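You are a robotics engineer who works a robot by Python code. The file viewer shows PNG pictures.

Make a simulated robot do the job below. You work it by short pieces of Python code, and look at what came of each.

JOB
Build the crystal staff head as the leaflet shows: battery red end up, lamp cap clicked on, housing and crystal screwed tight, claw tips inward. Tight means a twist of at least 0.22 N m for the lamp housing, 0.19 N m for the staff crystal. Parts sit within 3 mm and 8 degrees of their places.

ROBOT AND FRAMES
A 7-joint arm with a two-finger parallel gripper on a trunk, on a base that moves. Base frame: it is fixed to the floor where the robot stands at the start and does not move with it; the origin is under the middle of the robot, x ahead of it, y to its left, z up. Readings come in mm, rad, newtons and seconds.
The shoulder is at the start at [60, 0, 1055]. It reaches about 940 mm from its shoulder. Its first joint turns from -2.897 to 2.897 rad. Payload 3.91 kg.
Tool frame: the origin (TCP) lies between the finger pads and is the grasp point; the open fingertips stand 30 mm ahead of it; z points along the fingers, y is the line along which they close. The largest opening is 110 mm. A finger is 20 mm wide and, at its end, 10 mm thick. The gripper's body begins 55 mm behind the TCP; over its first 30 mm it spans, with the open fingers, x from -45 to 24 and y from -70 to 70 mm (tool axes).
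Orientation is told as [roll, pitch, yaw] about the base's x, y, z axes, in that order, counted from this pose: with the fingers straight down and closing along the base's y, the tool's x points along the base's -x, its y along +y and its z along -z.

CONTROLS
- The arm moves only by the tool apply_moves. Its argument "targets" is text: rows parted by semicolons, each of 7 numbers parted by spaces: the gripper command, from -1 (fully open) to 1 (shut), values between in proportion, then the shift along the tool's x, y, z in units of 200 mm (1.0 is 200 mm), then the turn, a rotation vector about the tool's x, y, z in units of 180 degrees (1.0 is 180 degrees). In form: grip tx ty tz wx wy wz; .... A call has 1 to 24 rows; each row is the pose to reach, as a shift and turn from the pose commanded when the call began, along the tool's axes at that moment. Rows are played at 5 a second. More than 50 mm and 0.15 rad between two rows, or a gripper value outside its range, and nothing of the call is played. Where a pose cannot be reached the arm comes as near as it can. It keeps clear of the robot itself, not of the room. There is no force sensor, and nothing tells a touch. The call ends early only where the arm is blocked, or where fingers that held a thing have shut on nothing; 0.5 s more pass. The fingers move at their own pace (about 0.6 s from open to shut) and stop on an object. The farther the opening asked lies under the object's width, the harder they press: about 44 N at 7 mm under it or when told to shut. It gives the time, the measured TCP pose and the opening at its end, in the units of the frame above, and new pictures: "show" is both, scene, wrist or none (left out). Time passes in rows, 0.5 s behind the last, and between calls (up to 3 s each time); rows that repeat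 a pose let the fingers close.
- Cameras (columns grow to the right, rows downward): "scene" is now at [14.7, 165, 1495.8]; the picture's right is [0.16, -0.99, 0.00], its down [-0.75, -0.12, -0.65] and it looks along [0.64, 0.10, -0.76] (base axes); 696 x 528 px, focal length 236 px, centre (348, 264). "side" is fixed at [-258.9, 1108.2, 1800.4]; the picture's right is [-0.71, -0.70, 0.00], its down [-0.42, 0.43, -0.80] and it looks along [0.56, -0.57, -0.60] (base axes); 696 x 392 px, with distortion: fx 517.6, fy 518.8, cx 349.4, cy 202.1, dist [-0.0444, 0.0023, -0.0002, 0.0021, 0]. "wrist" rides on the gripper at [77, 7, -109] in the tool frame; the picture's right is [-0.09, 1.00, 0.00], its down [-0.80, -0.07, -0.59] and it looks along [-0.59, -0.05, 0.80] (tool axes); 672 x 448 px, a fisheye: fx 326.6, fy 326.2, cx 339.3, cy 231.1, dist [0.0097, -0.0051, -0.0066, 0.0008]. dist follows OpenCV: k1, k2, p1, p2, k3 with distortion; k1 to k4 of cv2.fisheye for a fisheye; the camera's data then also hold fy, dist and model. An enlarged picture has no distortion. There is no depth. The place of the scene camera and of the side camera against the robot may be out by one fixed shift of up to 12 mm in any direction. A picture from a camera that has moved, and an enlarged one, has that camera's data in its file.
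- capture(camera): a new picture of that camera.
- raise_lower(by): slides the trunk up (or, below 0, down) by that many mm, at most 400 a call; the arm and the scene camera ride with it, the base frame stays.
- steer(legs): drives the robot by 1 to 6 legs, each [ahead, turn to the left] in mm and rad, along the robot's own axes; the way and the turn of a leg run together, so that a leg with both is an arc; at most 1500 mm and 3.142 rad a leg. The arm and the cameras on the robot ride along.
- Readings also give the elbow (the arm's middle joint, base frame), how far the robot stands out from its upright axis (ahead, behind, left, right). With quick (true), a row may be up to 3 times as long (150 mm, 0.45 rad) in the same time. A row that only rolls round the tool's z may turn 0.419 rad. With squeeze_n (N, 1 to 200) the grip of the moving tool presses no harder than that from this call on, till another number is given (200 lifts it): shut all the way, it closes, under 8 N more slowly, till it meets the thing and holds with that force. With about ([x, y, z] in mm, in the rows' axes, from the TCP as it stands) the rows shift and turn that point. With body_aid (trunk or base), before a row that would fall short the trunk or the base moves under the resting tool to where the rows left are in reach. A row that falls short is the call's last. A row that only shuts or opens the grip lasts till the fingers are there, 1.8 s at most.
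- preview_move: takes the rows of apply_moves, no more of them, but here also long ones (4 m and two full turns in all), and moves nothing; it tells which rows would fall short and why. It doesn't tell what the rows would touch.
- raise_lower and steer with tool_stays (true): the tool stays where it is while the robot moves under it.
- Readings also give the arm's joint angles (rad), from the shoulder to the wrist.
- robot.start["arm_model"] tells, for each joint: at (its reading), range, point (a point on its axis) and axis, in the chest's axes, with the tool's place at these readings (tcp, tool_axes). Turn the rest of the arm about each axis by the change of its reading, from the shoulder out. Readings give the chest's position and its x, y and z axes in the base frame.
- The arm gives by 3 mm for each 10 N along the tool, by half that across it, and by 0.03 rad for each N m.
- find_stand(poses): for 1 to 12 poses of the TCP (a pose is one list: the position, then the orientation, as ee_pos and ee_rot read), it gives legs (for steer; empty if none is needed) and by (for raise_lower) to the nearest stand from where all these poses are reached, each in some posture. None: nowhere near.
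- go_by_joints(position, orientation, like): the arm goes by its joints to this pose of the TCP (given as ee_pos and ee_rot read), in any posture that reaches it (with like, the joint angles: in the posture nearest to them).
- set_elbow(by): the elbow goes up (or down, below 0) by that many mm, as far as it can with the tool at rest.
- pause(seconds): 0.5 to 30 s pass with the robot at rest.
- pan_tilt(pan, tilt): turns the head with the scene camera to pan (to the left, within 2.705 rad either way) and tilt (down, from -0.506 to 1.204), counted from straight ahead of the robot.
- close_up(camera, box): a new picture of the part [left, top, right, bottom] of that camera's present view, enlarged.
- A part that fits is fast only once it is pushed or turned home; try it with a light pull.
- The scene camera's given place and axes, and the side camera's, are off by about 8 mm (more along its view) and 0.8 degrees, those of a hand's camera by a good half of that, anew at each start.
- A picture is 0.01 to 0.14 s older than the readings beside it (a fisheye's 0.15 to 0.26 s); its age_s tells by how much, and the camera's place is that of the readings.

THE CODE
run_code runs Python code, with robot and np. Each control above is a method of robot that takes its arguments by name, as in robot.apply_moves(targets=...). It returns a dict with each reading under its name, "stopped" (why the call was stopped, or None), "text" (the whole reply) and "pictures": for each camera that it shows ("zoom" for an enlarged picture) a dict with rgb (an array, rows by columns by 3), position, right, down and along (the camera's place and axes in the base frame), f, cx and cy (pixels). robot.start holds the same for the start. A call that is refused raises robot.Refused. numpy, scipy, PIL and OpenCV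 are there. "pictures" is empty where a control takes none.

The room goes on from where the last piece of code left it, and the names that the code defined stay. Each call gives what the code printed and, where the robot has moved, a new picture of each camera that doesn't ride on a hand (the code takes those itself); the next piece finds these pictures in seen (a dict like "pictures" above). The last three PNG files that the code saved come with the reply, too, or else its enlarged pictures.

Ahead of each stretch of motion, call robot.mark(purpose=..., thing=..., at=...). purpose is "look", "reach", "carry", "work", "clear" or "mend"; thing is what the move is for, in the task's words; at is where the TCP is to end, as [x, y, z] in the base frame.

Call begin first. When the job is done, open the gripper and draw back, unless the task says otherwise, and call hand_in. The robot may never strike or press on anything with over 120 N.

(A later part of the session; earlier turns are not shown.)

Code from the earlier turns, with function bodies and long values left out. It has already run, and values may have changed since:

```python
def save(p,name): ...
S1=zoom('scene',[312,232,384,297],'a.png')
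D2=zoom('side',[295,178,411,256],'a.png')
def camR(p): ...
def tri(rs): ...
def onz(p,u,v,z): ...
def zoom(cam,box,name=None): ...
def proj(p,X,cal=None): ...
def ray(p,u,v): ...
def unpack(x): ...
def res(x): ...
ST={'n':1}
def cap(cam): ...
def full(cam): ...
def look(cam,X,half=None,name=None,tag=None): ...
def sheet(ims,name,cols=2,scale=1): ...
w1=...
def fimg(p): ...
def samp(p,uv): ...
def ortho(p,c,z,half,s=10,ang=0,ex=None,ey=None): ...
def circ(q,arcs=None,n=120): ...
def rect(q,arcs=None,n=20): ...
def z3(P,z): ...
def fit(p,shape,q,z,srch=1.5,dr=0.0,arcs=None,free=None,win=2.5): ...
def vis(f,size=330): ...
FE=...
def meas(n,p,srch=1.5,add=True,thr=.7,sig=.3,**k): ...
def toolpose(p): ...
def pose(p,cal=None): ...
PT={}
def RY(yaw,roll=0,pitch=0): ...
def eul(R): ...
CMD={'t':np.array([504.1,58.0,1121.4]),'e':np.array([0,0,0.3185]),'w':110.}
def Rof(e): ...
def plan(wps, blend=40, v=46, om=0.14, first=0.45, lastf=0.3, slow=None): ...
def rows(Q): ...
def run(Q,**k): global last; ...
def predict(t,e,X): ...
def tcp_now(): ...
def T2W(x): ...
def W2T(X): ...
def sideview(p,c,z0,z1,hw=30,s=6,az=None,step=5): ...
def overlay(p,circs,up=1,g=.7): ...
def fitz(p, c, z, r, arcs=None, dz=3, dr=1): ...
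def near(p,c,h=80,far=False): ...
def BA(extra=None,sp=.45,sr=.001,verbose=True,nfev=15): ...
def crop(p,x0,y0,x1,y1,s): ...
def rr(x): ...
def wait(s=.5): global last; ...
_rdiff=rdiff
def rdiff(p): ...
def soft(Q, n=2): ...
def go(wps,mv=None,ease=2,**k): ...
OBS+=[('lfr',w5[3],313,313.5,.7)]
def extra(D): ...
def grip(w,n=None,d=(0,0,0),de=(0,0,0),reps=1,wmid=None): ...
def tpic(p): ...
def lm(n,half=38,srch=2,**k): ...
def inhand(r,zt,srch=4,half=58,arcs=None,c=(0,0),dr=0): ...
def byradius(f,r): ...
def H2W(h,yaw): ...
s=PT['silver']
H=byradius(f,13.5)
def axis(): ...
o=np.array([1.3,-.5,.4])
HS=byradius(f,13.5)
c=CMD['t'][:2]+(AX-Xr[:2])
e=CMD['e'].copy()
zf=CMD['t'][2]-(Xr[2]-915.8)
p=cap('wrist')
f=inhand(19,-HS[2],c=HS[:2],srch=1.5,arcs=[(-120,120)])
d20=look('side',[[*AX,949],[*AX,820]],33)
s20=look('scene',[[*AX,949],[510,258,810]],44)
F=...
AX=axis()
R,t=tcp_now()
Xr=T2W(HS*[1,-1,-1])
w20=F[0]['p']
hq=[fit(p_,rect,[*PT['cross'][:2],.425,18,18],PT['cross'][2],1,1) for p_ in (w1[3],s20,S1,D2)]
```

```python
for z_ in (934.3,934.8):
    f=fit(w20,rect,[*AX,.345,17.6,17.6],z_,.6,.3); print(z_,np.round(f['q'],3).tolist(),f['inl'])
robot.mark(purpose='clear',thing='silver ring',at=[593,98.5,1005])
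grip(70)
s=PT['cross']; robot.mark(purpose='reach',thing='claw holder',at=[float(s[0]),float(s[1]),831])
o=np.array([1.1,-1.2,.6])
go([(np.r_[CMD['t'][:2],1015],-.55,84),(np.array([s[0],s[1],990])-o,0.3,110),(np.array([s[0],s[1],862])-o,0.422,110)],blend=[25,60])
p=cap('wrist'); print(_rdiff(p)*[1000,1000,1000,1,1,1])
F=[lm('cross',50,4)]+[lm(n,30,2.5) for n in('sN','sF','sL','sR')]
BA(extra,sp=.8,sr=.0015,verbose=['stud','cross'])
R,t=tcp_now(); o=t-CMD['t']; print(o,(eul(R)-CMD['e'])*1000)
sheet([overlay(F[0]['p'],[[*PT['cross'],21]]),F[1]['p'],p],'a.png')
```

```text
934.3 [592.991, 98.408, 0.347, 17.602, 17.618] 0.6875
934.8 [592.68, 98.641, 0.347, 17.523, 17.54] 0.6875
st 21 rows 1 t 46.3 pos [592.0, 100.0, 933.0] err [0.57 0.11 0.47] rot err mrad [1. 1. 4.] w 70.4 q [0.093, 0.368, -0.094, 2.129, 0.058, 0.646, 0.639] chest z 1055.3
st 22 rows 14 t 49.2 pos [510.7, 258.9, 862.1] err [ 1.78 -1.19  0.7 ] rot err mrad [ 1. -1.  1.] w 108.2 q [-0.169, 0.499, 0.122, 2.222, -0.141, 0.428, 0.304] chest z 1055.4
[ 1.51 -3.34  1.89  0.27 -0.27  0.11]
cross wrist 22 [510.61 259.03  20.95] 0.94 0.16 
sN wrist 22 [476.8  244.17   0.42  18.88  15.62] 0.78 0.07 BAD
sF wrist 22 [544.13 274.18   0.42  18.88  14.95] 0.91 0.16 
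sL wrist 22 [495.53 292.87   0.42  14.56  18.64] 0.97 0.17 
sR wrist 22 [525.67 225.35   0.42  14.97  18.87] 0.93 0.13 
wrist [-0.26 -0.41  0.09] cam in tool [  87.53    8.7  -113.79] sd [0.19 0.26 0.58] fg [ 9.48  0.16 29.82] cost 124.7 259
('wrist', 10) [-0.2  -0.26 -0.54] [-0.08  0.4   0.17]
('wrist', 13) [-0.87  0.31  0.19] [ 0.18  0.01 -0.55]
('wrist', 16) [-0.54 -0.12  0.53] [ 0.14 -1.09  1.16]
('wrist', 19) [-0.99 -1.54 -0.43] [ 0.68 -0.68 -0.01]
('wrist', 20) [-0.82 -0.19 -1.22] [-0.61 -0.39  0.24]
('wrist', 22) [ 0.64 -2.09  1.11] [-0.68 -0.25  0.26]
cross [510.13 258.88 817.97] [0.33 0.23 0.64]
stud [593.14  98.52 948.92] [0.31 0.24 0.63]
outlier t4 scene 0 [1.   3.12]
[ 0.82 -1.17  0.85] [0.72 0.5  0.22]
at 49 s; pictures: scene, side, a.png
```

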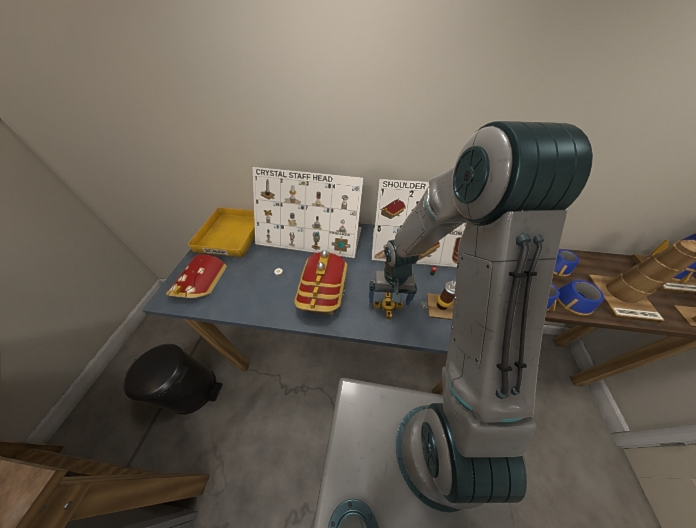

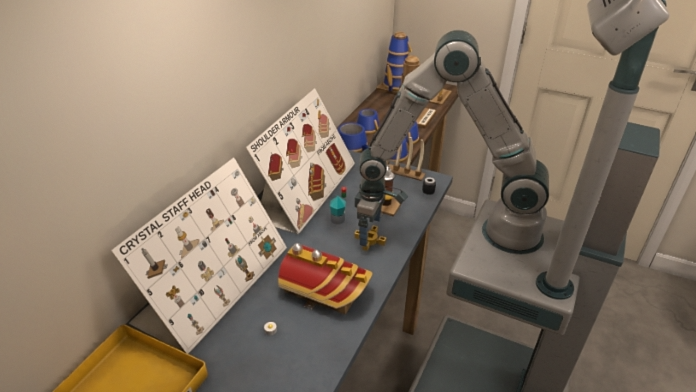

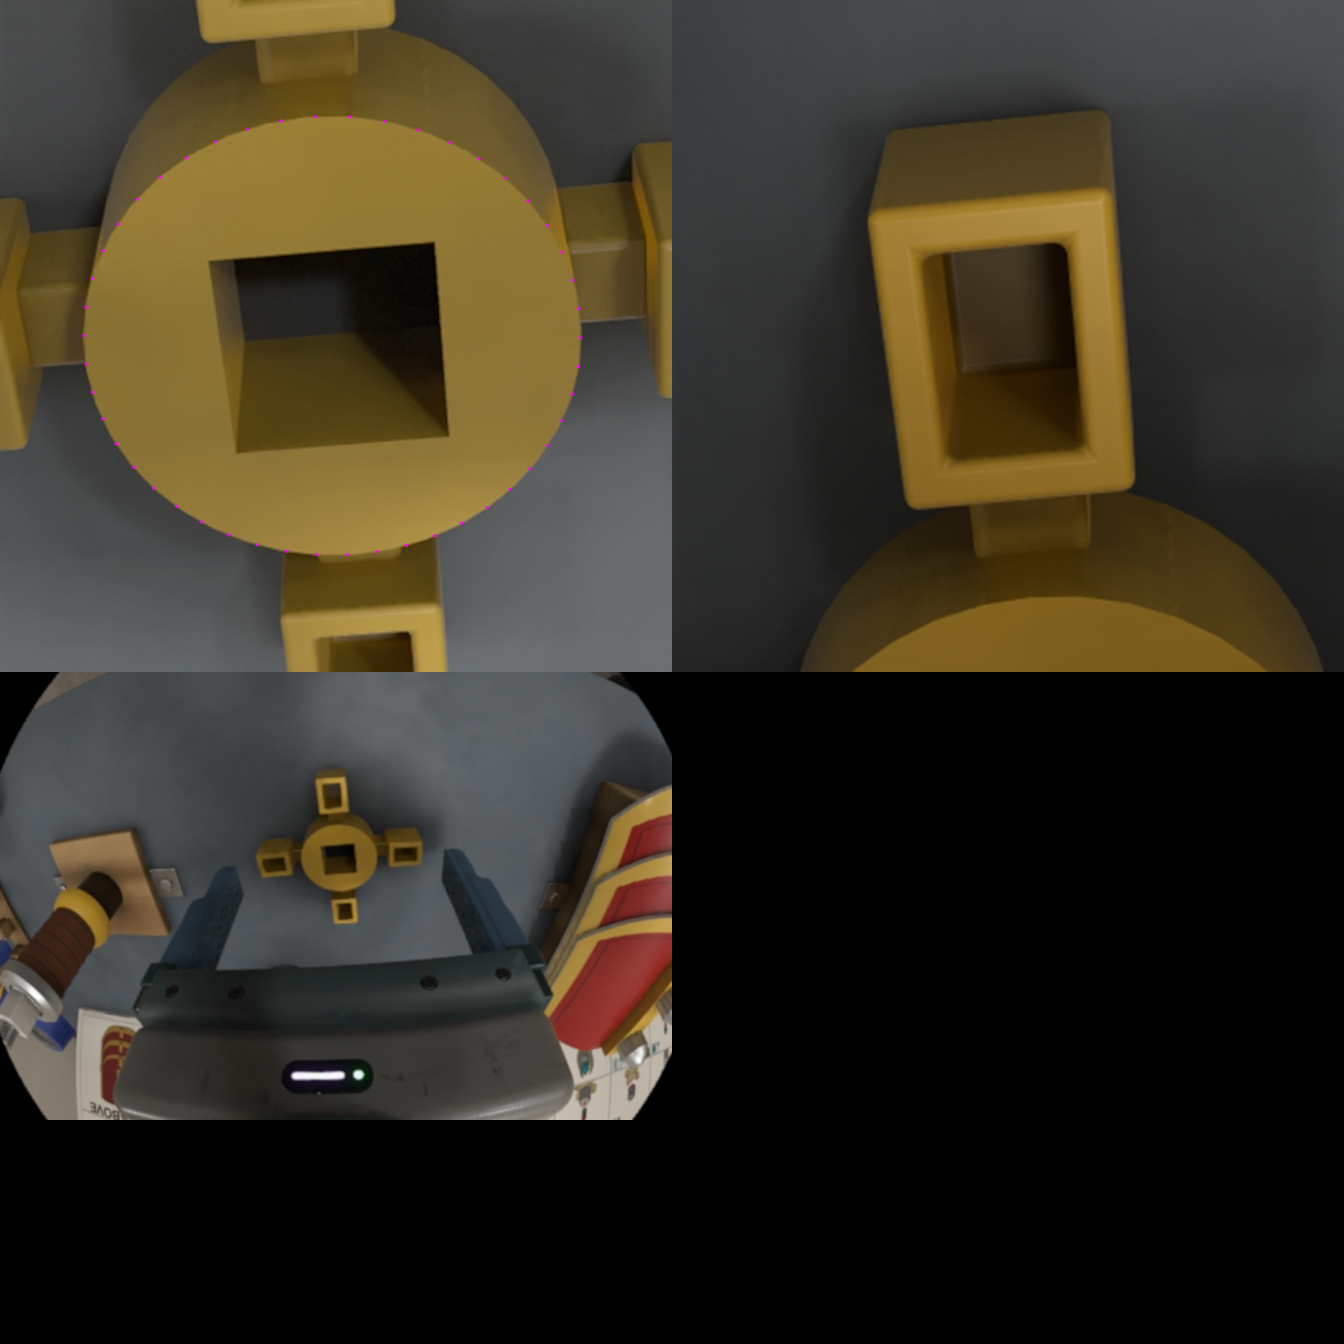

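```python
wS=F[1]['p']; zc=PT['cross'][2]
A=np.array([[np.cos(.422),np.sin(.422)],[-np.sin(.422),np.cos(.422)]])
for nm_,pts,z_ in (('inner',[(250,253),(395,241),(410,449),(278,460)],zc-.3),('outer',[(198,214),(442,192),(463,489),(236,510)],zc-.3),('floor',[(289,375),(405,366)],zc-17),('floor',[(289,375),(405,366)],zc-15)):
    print(nm_,z_,[(A@(onz(wS,*q_,z_)[:2]-PT['cross'][:2])).round(2).tolist() for q_ in pts])
f=fit(F[0]['p'],rect,[*PT['cross'][:2],.422,18.6,18.6],zc,.5); print(np.round(f['q'],3).tolist()); HOLE=f['q'][3:].mean()
s=PT['cross']
go([(np.array([s[0],s[1],831])-o,[0,0,.422],110)],v=16)
f=inhand(21,13); H=byradius(f,21); print(H)
if f['inl']>.6 and np.hypot(*H[:2])<1.8:
    grip(0,20,reps=2); f=inhand(21,-H[2]); HS=byradius(f,21); print(HS)
    f2=fit(f['p'],rect,[*HS[:2],0,HOLE,HOLE],HS[2],.5); print(np.round(f2['q'],3).tolist())
sheet([vis(f,448),full('wrist')],'a.png')
```

```text
inner 817.6666354317273 [[-43.68, -4.47], [-43.58, 4.46], [-30.57, 4.25], [-30.63, -4.3]]
outer 817.6666354317273 [[-46.26, -7.33], [-46.18, 7.56], [-27.63, 7.44], [-27.57, -7.43]]
floor 800.9666354317272 [[-30.55, -4.19], [-30.44, 3.93]]
floor 802.9666354317272 [[-31.21, -4.05], [-31.1, 3.99]]
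[510.155, 258.859, 0.424, 18.671, 18.68]
st 23 rows 7 t 51.0 pos [510.7, 259.4, 830.1] err [ 1.38 -0.65 -0.05] rot err mrad [ 1. -1.  1.] w 108.2 q [-0.19, 0.579, 0.098, 2.22, -0.157, 0.349, 0.318] chest z 1055.4
in hand [-0.49 -0.53 21.14] zt 13 inl 0.96 mad 0.16
[  0.11  -0.58 -12.14]
st 24 rows 2 t 52.4 pos [510.6, 259.8, 830.2] err [ 1.28 -0.25  0.05] rot err mrad [-1. -1.  1.] w 92.4 q [-0.192, 0.579, 0.098, 2.218, -0.159, 0.349, 0.319] chest z 1055.4
in hand [ 0.21  0.1  21.  ] zt 12.14 inl 0.96 mad 0.15
[  0.2    0.1  -12.16]
[0.193, 0.121, 0.001, 18.674, 18.681]
at 52 s; pictures: scene, side, a.png
```

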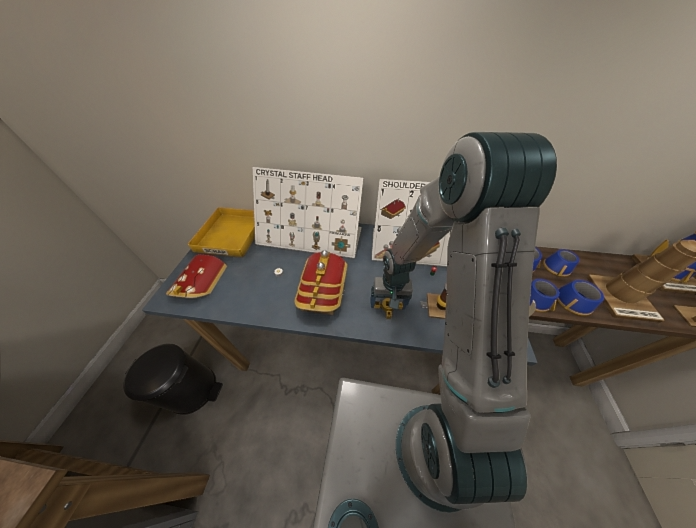

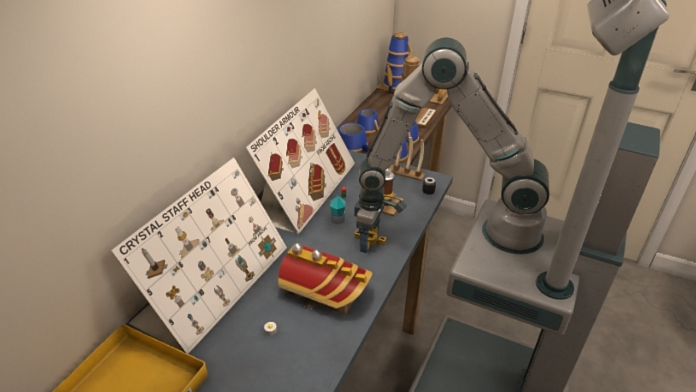

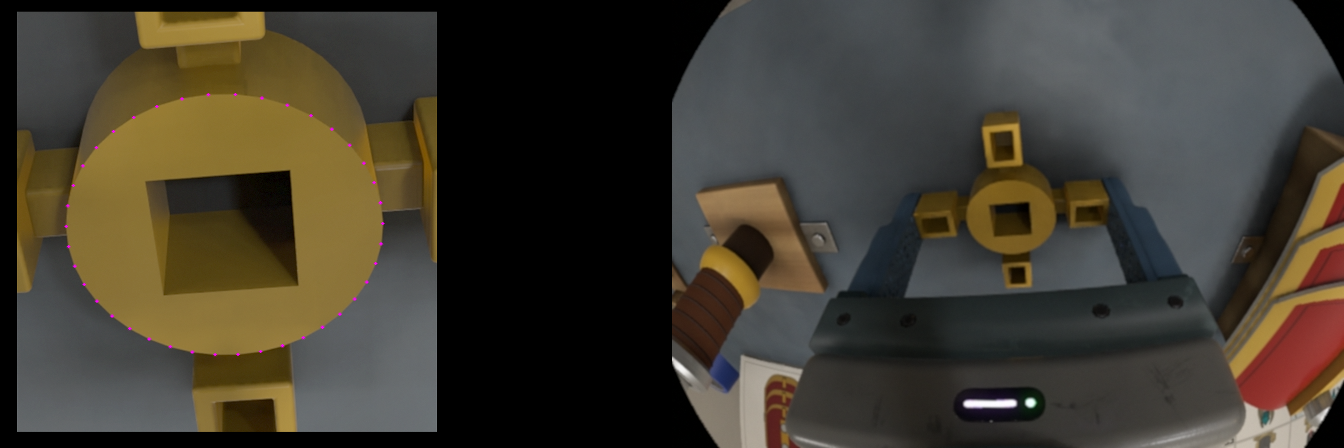

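```python
AX=axis(); YB=.346; o=np.array([1.4,-1.2,.9]); e=np.array([-.001,-.001,YB-.002]); c=AX-H2W(HS,YB)[:2]
robot.mark(purpose='carry',thing='claw holder',at=[float(c[0]),float(c[1]),948])
go([(np.r_[CMD['t'][:2]+[5,-10],1012],None,0),(np.r_[c,1015]-o,e,0),(np.r_[c,969.5]-o,e,0)],blend=[60,20],slow=[(-30,10)])
p=cap('wrist'); f=inhand(21,-HS[2]); HS=byradius(f,21); print(HS)
F=[lm('hous'),lm('tabL',arcs=[0,1,2],free=[0,1,2,3],sig=3),lm('tabR',arcs=[0,2,3],free=[0,1,2,3],sig=3),lm('bat')]
s25=look('scene',[[*AX,980],[*AX,800]],44); d25=look('side',[[*AX,1000],[*AX,830]],33)
FE['c25']=(circ,[*AX,21],957.3)
F+=[meas('c25',f['w'],2.5),meas('c25',s25,2.5),meas('c25',d25,2.5,thr=.5),meas('bat',s25),meas('bat',d25),meas('hous',d25)]
sheet([f['w'],p,s25,d25],'a.png'); sheet([vis(f_,220) for f_ in F],'b.png',5)
```

```text
st 25 rows 15 t 55.5 pos [593.0, 99.3, 968.8] err [ 1.16 -0.58  0.2 ] rot err mrad [1. 3. 2.] w 92.4 q [0.188, 0.298, 0.016, 2.1, -0.007, 0.744, -0.194] chest z 1055.4
in hand [ 0.17  0.09 20.99] zt 12.16 inl 0.95 mad 0.15
[  0.12   0.09 -12.24]
hous wrist 25 [543.74 -59.32  16.  ] 1.0 0.07 
tabL wrist 25 [573.93 152.19   0.35  22.77  20.6 ] 1.0 0.05 
tabR wrist 25 [612.14  47.04   0.35  23.36  20.6 ] 1.0 0.1 
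bat wrist 25 [719.26 163.13   3.05] 1.0 0.05 
c25 wrist 25 [591.9   98.74  20.71] 0.95 0.13 BAD
c25 scene 25 [591.57  98.06  20.96] 0.92 0.12 
c25 side 25 [591.79  98.94  21.  ] 0.47 0.27 BAD
bat scene 25 [719.2  162.04   3.1 ] 1.0 0.06 
bat side 25 [719.41 162.02   3.01] 1.0 0.05 
hous side 25 [543.29 -60.86  16.1 ] 1.0 0.06
at 56 s; pictures: scene, side, a.png, b.png
```

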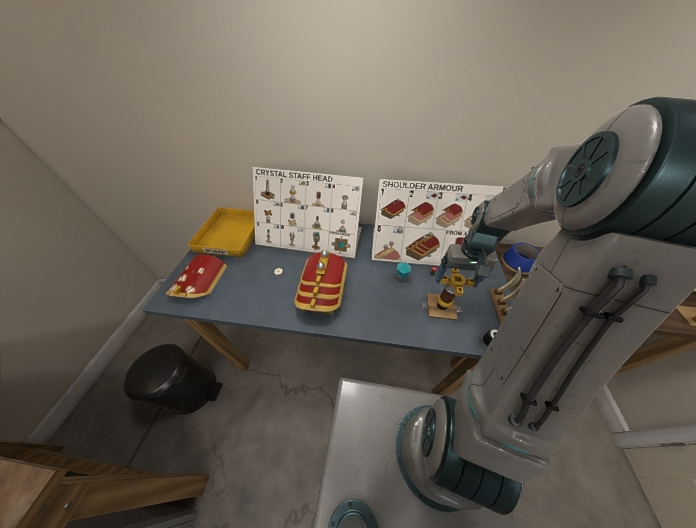

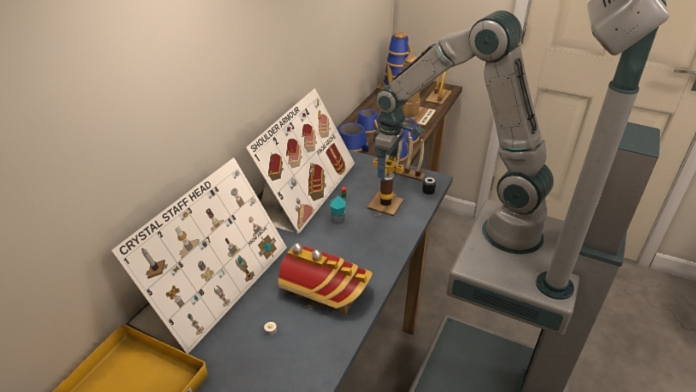

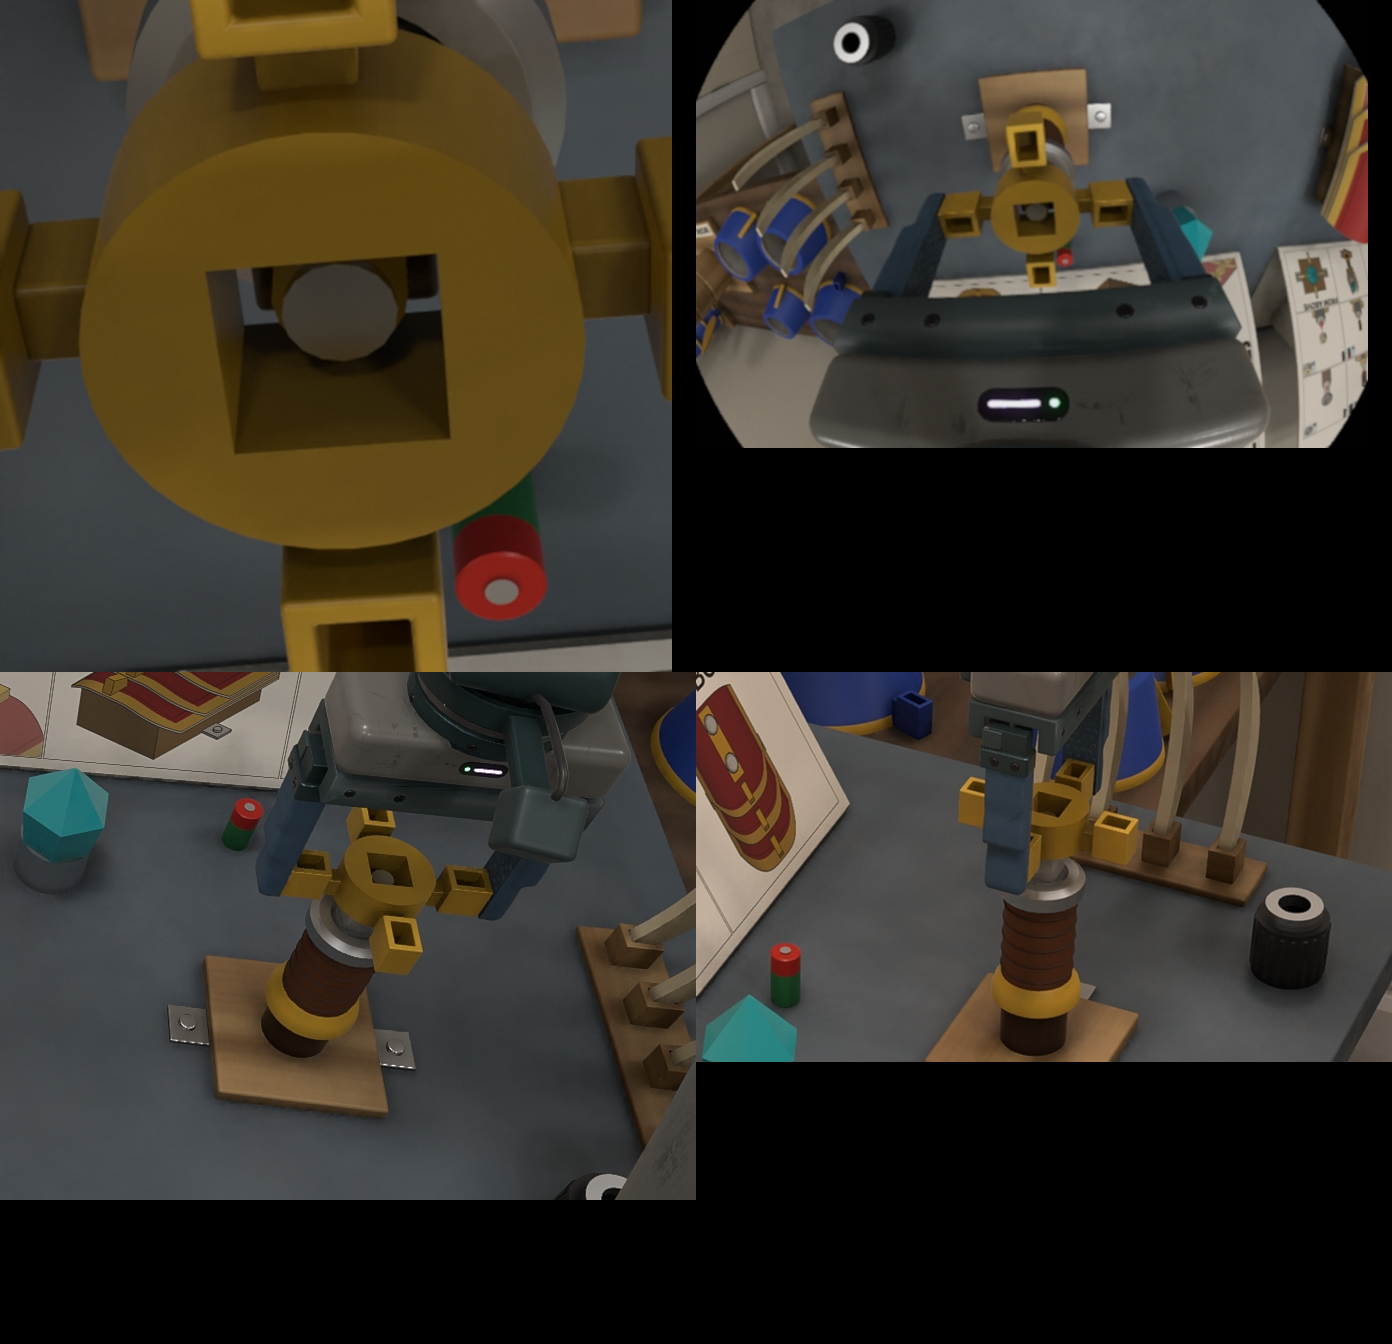

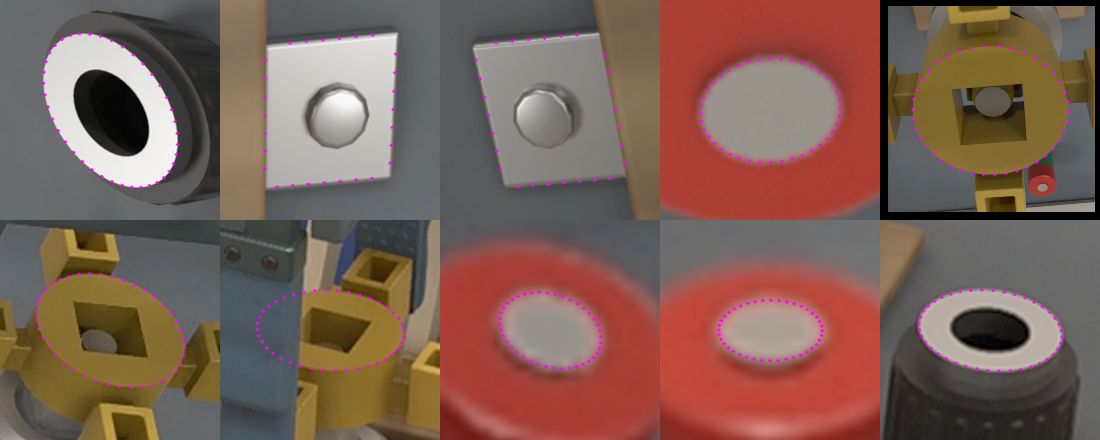

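```python
FE['c25']=(circ,[*AX,20.9],956.4)
F=[meas('stud',f['w'],2,sig=.6),meas('c25',f['w'],2),meas('c25',s25,2),meas('c25',d25,1,thr=.5,arcs=[(150,330)],free=[0,1],sig=.6)]
BA(extra,sp=.8,sr=.0015,verbose=['stud','foot','c25']); AX=axis()
R,t=tcp_now(); print(t,eul(R)*1000,t-CMD['t']); Xr=T2W(HS*[1,-1,-1]); print('holder',Xr,'need',PT['stud'][:2]-Xr[:2],PT['stud'][:2]-PT['c25'][:2])
f2=fit(f['w'],rect,[*Xr[:2],YB,HOLE,HOLE],Xr[2],.5); print(np.round(f2['q'],3).tolist())
```

```text
stud wrist 25 [592.89  99.63   4.97] 0.96 0.19 
c25 wrist 25 [592.51  98.9   20.86] 0.95 0.13 
c25 scene 25 [592.42  97.91  21.  ] 0.92 0.12 
c25 side 25 [592.53  97.7   20.9 ] 0.67 0.24 
wrist [-0.27 -0.4   0.08] cam in tool [  87.75    8.68 -114.04] sd [0.18 0.26 0.56] fg [ 9.5   0.24 29.82] cost 131.8 278
('wrist', 13) [-0.83  0.34  0.34] [ 0.2   0.08 -0.58]
('wrist', 16) [-0.55 -0.09  0.6 ] [ 0.13 -0.97  1.19]
('wrist', 19) [-0.99 -1.63 -0.26] [ 0.68 -0.62 -0.04]
('wrist', 20) [-0.82 -0.17 -1.09] [-0.57 -0.32  0.22]
('wrist', 22) [ 0.62 -2.1   1.22] [-0.66 -0.07  0.28]
('wrist', 25) [-0.57  0.6  -1.25] [-0.14 -0.95  0.63]
c25 [592.49  97.97 956.85] [0.36 0.23 0.66]
foot [592.89  98.69 838.13] [0.29 0.23 0.65]
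stud [592.96  98.71 949.23] [0.29 0.22 0.59]
outlier t4 scene 0 [1.03 3.13]
[592.98  98.19 968.49] [  0.72   1.19 345.  ] [ 1.15 -1.69 -0.11]
holder [592.89  98.07 956.25] need [0.07 0.64] [0.47 0.74]
[592.901, 98.043, 0.346, 18.742, 18.742]
at 56 s; pictures: none, as the robot has not moved
```

```python
def steps(dxy,dzs,de=(0,0,0),w=None,**k):
    return run([np.r_[CMD['t']+[dxy[0],dxy[1],dz],CMD['e']+de,CMD['w'] if w is None else w] for dz in dzs],**k)
steps((.25,.65),[-.3,-1,-2.5,-5,-9,-13.5,-17.5,-19.8,-20.6,-20.7])
p=cap('wrist'); f=inhand(21,-HS[2]); print(byradius(f,21))
F=[lm('hous'),lm('tabL',arcs=[0,1,2],free=[0,1,2,3],sig=3),lm('tabR',arcs=[0,2,3],free=[0,1,2,3],sig=3),lm('bat'),meas('stud',f['w'],2,sig=.6)]
BA(extra,sp=.8,sr=.0015,verbose=['stud','foot']); AX=axis()
R,t=tcp_now(); print(t,eul(R)*1000,t-CMD['t']); Xr=T2W(byradius(f,21)*[1,-1,-1]); print('holder',Xr)
d26=look('side',[[*AX,1000],[*AX,830]],33)
wc=[look('wrist',[PT['t4'],[618,-95,815]],62),look('wrist',[PT['t1'],[730,-55,815]],62)]
sheet([f['w'],d26]+wc,'a.png')
```

```text
st 26 rows 10 t 57.8 pos [593.5, 101.3, 947.6] err [ 1.41  0.77 -0.3 ] rot err mrad [1. 1. 2.] w 92.4 q [0.216, 0.34, 0.051, 2.117, -0.028, 0.686, -0.173] chest z 1055.2
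in hand [ 0.11  0.1  21.04] zt 12.24 inl 0.94 mad 0.16
[  0.3    0.08 -11.97]
hous wrist 26 [543.34 -61.76  16.1 ] 1.0 0.06 
tabL wrist 26 [573.51 150.77   0.35  22.87  20.6 ] 1.0 0.05 
tabR wrist 26 [611.72  45.1    0.35  22.94  20.6 ] 0.97 0.09 
bat wrist 26 [719.35 161.72   3.06] 1.0 0.06 
stud wrist 26 [593.    98.21   5.  ] 0.88 0.29 
wrist [-0.28 -0.38  0.09] cam in tool [  87.84    8.65 -114.14] sd [0.18 0.25 0.54] fg [ 9.51  0.26 29.82] cost 134.4 288
('wrist', 16) [-0.55 -0.08  0.63] [ 0.12 -0.91  1.22]
('wrist', 19) [-1.05 -1.71 -0.14] [ 0.67 -0.58 -0.05]
('wrist', 20) [-0.84 -0.16 -1.01] [-0.56 -0.29  0.23]
('wrist', 22) [ 0.59 -2.11  1.31] [-0.65  0.01  0.3 ]
('wrist', 25) [-0.68  0.39 -1.1 ] [-0.15 -0.86  0.63]
('wrist', 26) [ 0.57 -0.37 -1.06] [ 0.22  0.67 -0.39]
foot [592.85  98.77 838.27] [0.28 0.21 0.64]
stud [592.88  98.78 949.33] [0.28 0.2  0.57]
outlier t4 scene 0 [1.03 3.13]
[593.43  99.66 947.96] [  0.63   1.35 345.  ] [ 1.34 -0.87  0.06]
holder [593.16  99.48 935.99]
at 58 s; pictures: scene, side, a.png
```

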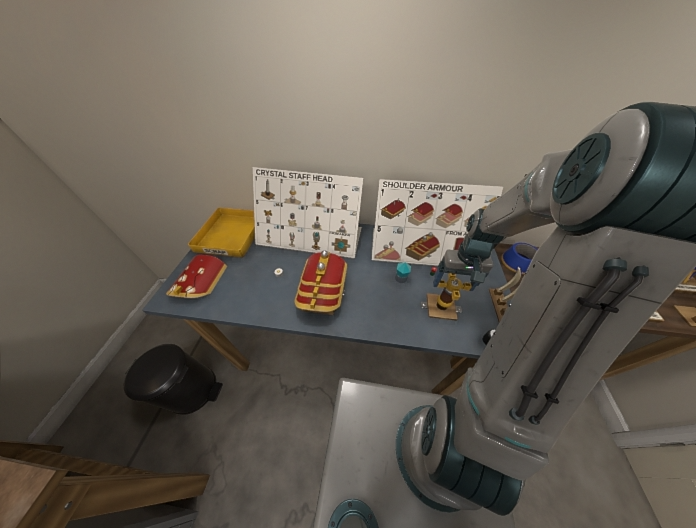

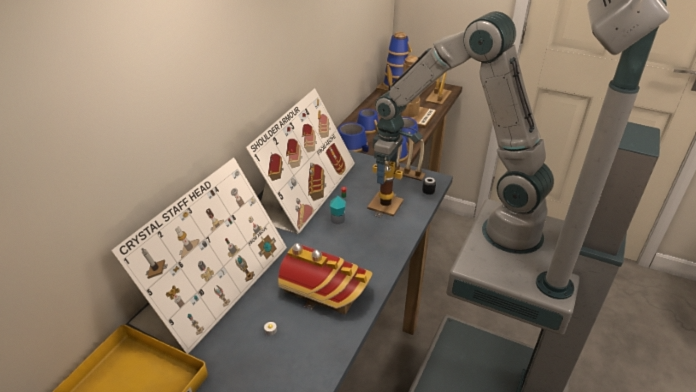

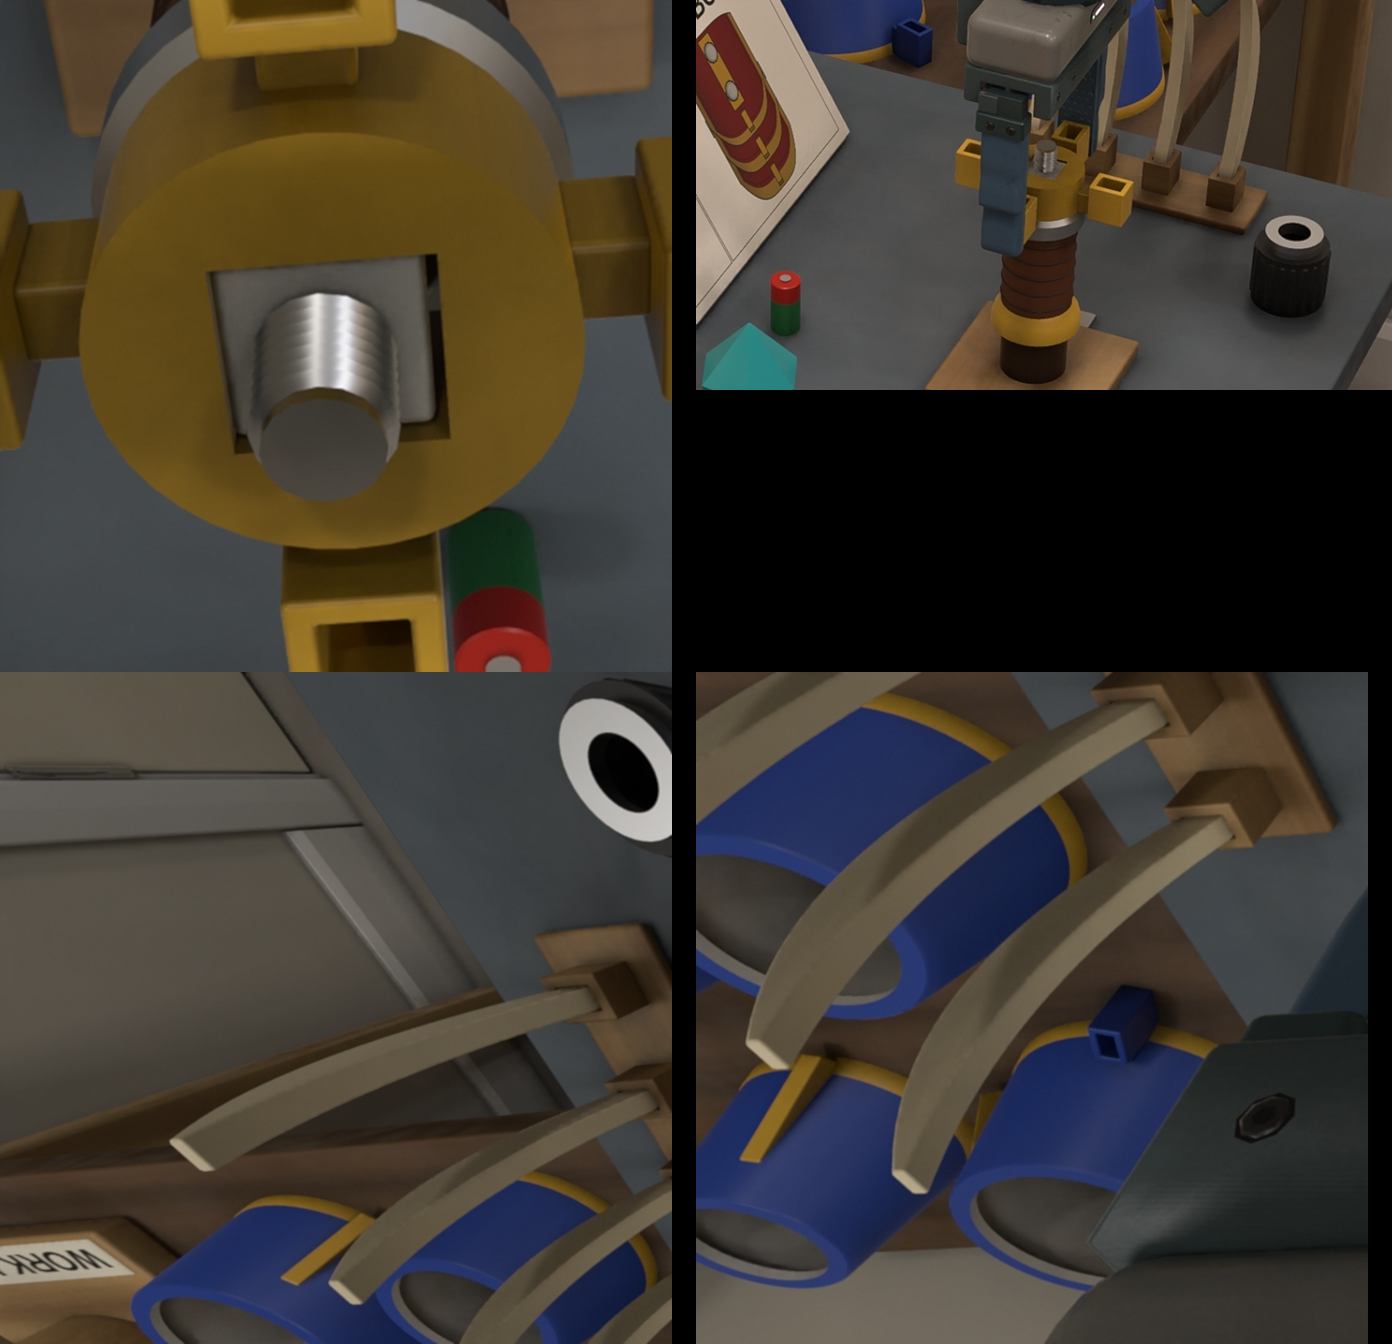

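```python
OBS+=[('t4',wc[0],192,483,1.5),('t3',wc[0],346,620,1.5),('t2',wc[1],72,382,1.5),('t1',wc[1],215,508,1.5)]
OBS[:]=[o_ for o_ in OBS if not(o_[0] in('t1','t2','t3','t4') and o_[1]['cam']=='scene')]
robot.mark(purpose='clear',thing='claw holder',at=[593,99,1015])
grip(110)
s=PT['hous']; robot.mark(purpose='reach',thing='lamp housing',at=[float(s[0]),float(s[1]),835])
o=np.array([1.4,-.8,.4])
Q=soft(plan([(np.r_[CMD['t'][:2],1020],YB+.05,110),(np.array([s[0],s[1],1010])-o,1.8,76),(np.array([s[0],s[1],940])-o,1.9,70),(np.array([s[0],s[1],885])-o,1.9,70)],blend=[22,45,10])); print(Q)
pv=robot.preview_move(targets=rows(Q))['text']; print(pv); assert 'every row' in pv
run(Q)
p=cap('wrist'); print(_rdiff(p)*[1000,1000,1000,1,1,1])
F=[lm('hous',56,4)]; f=inhand(16,43); print(byradius(f,16))
sheet([F[0]['p'],p,look('side',[[543,-61,800],[580,-80,1000]],40)],'a.png')
```

```text
st 27 rows 1 t 58.4 pos [593.5, 101.4, 947.4] err [ 1.41  0.87 -0.5 ] rot err mrad [1. 1. 2.] w 110.1 q [0.215, 0.34, 0.051, 2.117, -0.028, 0.684, -0.173] chest z 1055.2
[[ 592.09  100.53  967.4    -0.     -0.      0.36  110.  ]
 [ 591.97  100.18 1003.27   -0.     -0.      0.39  109.93]
 [ 587.49   85.85 1018.46   -0.     -0.      0.52  106.89]
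 [ 582.52   69.98 1018.02    0.      0.      0.66  103.52]
 [ 577.54   54.07 1016.99    0.      0.      0.8   100.15]
 [ 572.56   38.16 1015.96    0.      0.      0.94   96.78]
 [ 567.58   22.25 1014.92    0.      0.      1.08   93.4 ]
 [ 562.6     6.34 1013.89    0.      0.      1.22   90.03]
 [ 557.62   -9.58 1012.86    0.      0.      1.36   86.66]
 [ 552.66  -25.43 1011.45    0.      0.      1.5    83.26]
 [ 547.86  -40.77 1006.94    0.      0.      1.64   79.71]
 [ 543.45  -54.84  994.74    0.      0.      1.78   75.76]
 [ 541.89  -59.84  956.41    0.      0.      1.88   71.44]
 [ 541.89  -59.84  921.54    0.      0.      1.9    70.  ]
 [ 541.89  -59.84  897.61    0.      0.      1.9    70.  ]
 [ 541.89  -59.84  887.2     0.      0.      1.9    70.  ]
 [ 541.89  -59.84  884.73    0.      0.      1.9    70.  ]
 [ 541.89  -59.84  884.6     0.      0.      1.9    70.  ]]
every row is in reach
st 28 rows 18 t 62.1 pos [542.9, -58.8, 883.8] err [ 1.01  1.04 -0.8 ] rot err mrad [3. 2. 0.] w 71.3 q [0.646, 0.41, 0.068, 2.283, -0.068, 0.45, -2.103] chest z 1055.2
[ 0.76 -0.82 -0.68 -0.45  1.18 -0.18]
hous wrist 28 [542.71 -61.43  15.87] 1.0 0.08 
in hand [ 0.29 -0.85 16.03] zt 43 inl 1.0 mad 0.08
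[  0.43  -0.86 -42.75]
at 62 s; pictures: scene, side, a.png
```

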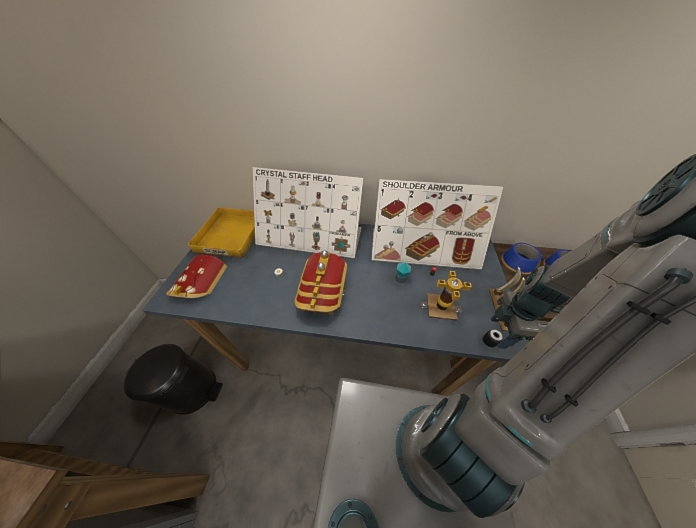

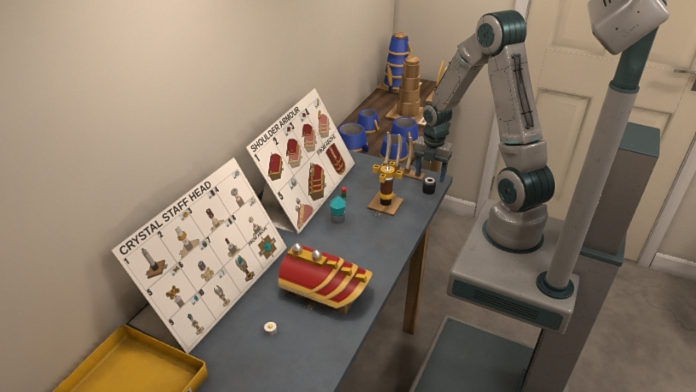

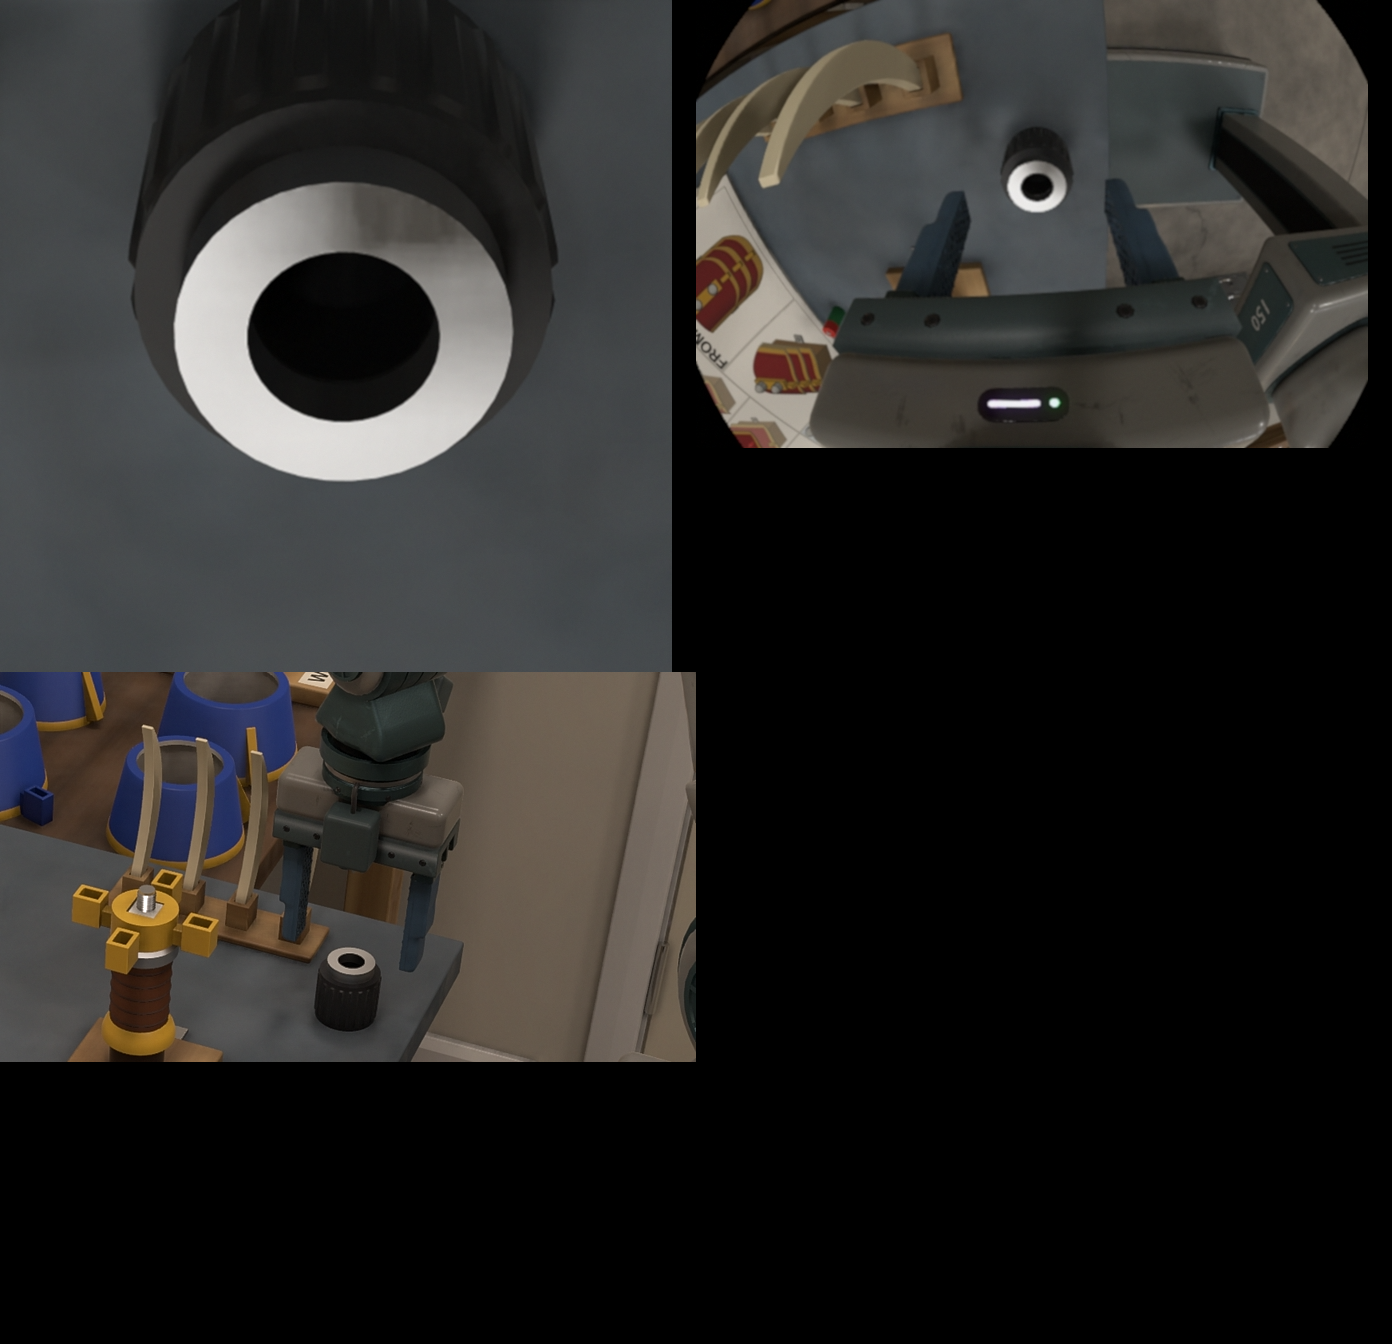

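```python
wq=[zoom('wrist',[45,25,235,200]),zoom('wrist',[170,20,280,130]),zoom('wrist',[45,130,115,200])]
for z in wq: z['st']=ST['n']
H=byradius(f,16); fi=fit(f['p'],circ,[*H[:2],9],H[2],.3,.4); print('bore',fi['q']); RBORE=fi['q'][2]
d=H2W([H[0],H[1]-.1,0],CMD['e'][2]); print(d)
go([(CMD['t']+[d[0],d[1],H[2]+6],[-.001,-.001,1.9],64)],v=18)
f=inhand(16,-6); H=byradius(f,16); print(H)
if f['inl']>.6 and np.hypot(*H[:2])<1.5:
    grip(0,20,reps=2); f=inhand(16,-H[2]); HS=byradius(f,16); print(HS)
hk0=look('wrist',T2W([10,0,15]),58)
sheet([overlay(hk0,[],g=.45),f['w']],'a.png'); sheet(wq,'b.png')
```

```text
bore [ 0.43 -0.87  9.08]
[-0.77 -0.72  0.  ]
st 29 rows 7 t 63.6 pos [541.9, -61.7, 849.4] err [ 0.78 -1.14  1.55] rot err mrad [4. 3. 0.] w 64.1 q [0.641, 0.503, 0.058, 2.29, -0.087, 0.354, -2.091] chest z 1055.2
in hand [ 0.67  2.01 15.95] zt -6 inl 0.1 mad 0.44
[0.4  2.04 5.67]
at 64 s; pictures: scene, side, a.png, b.png
```

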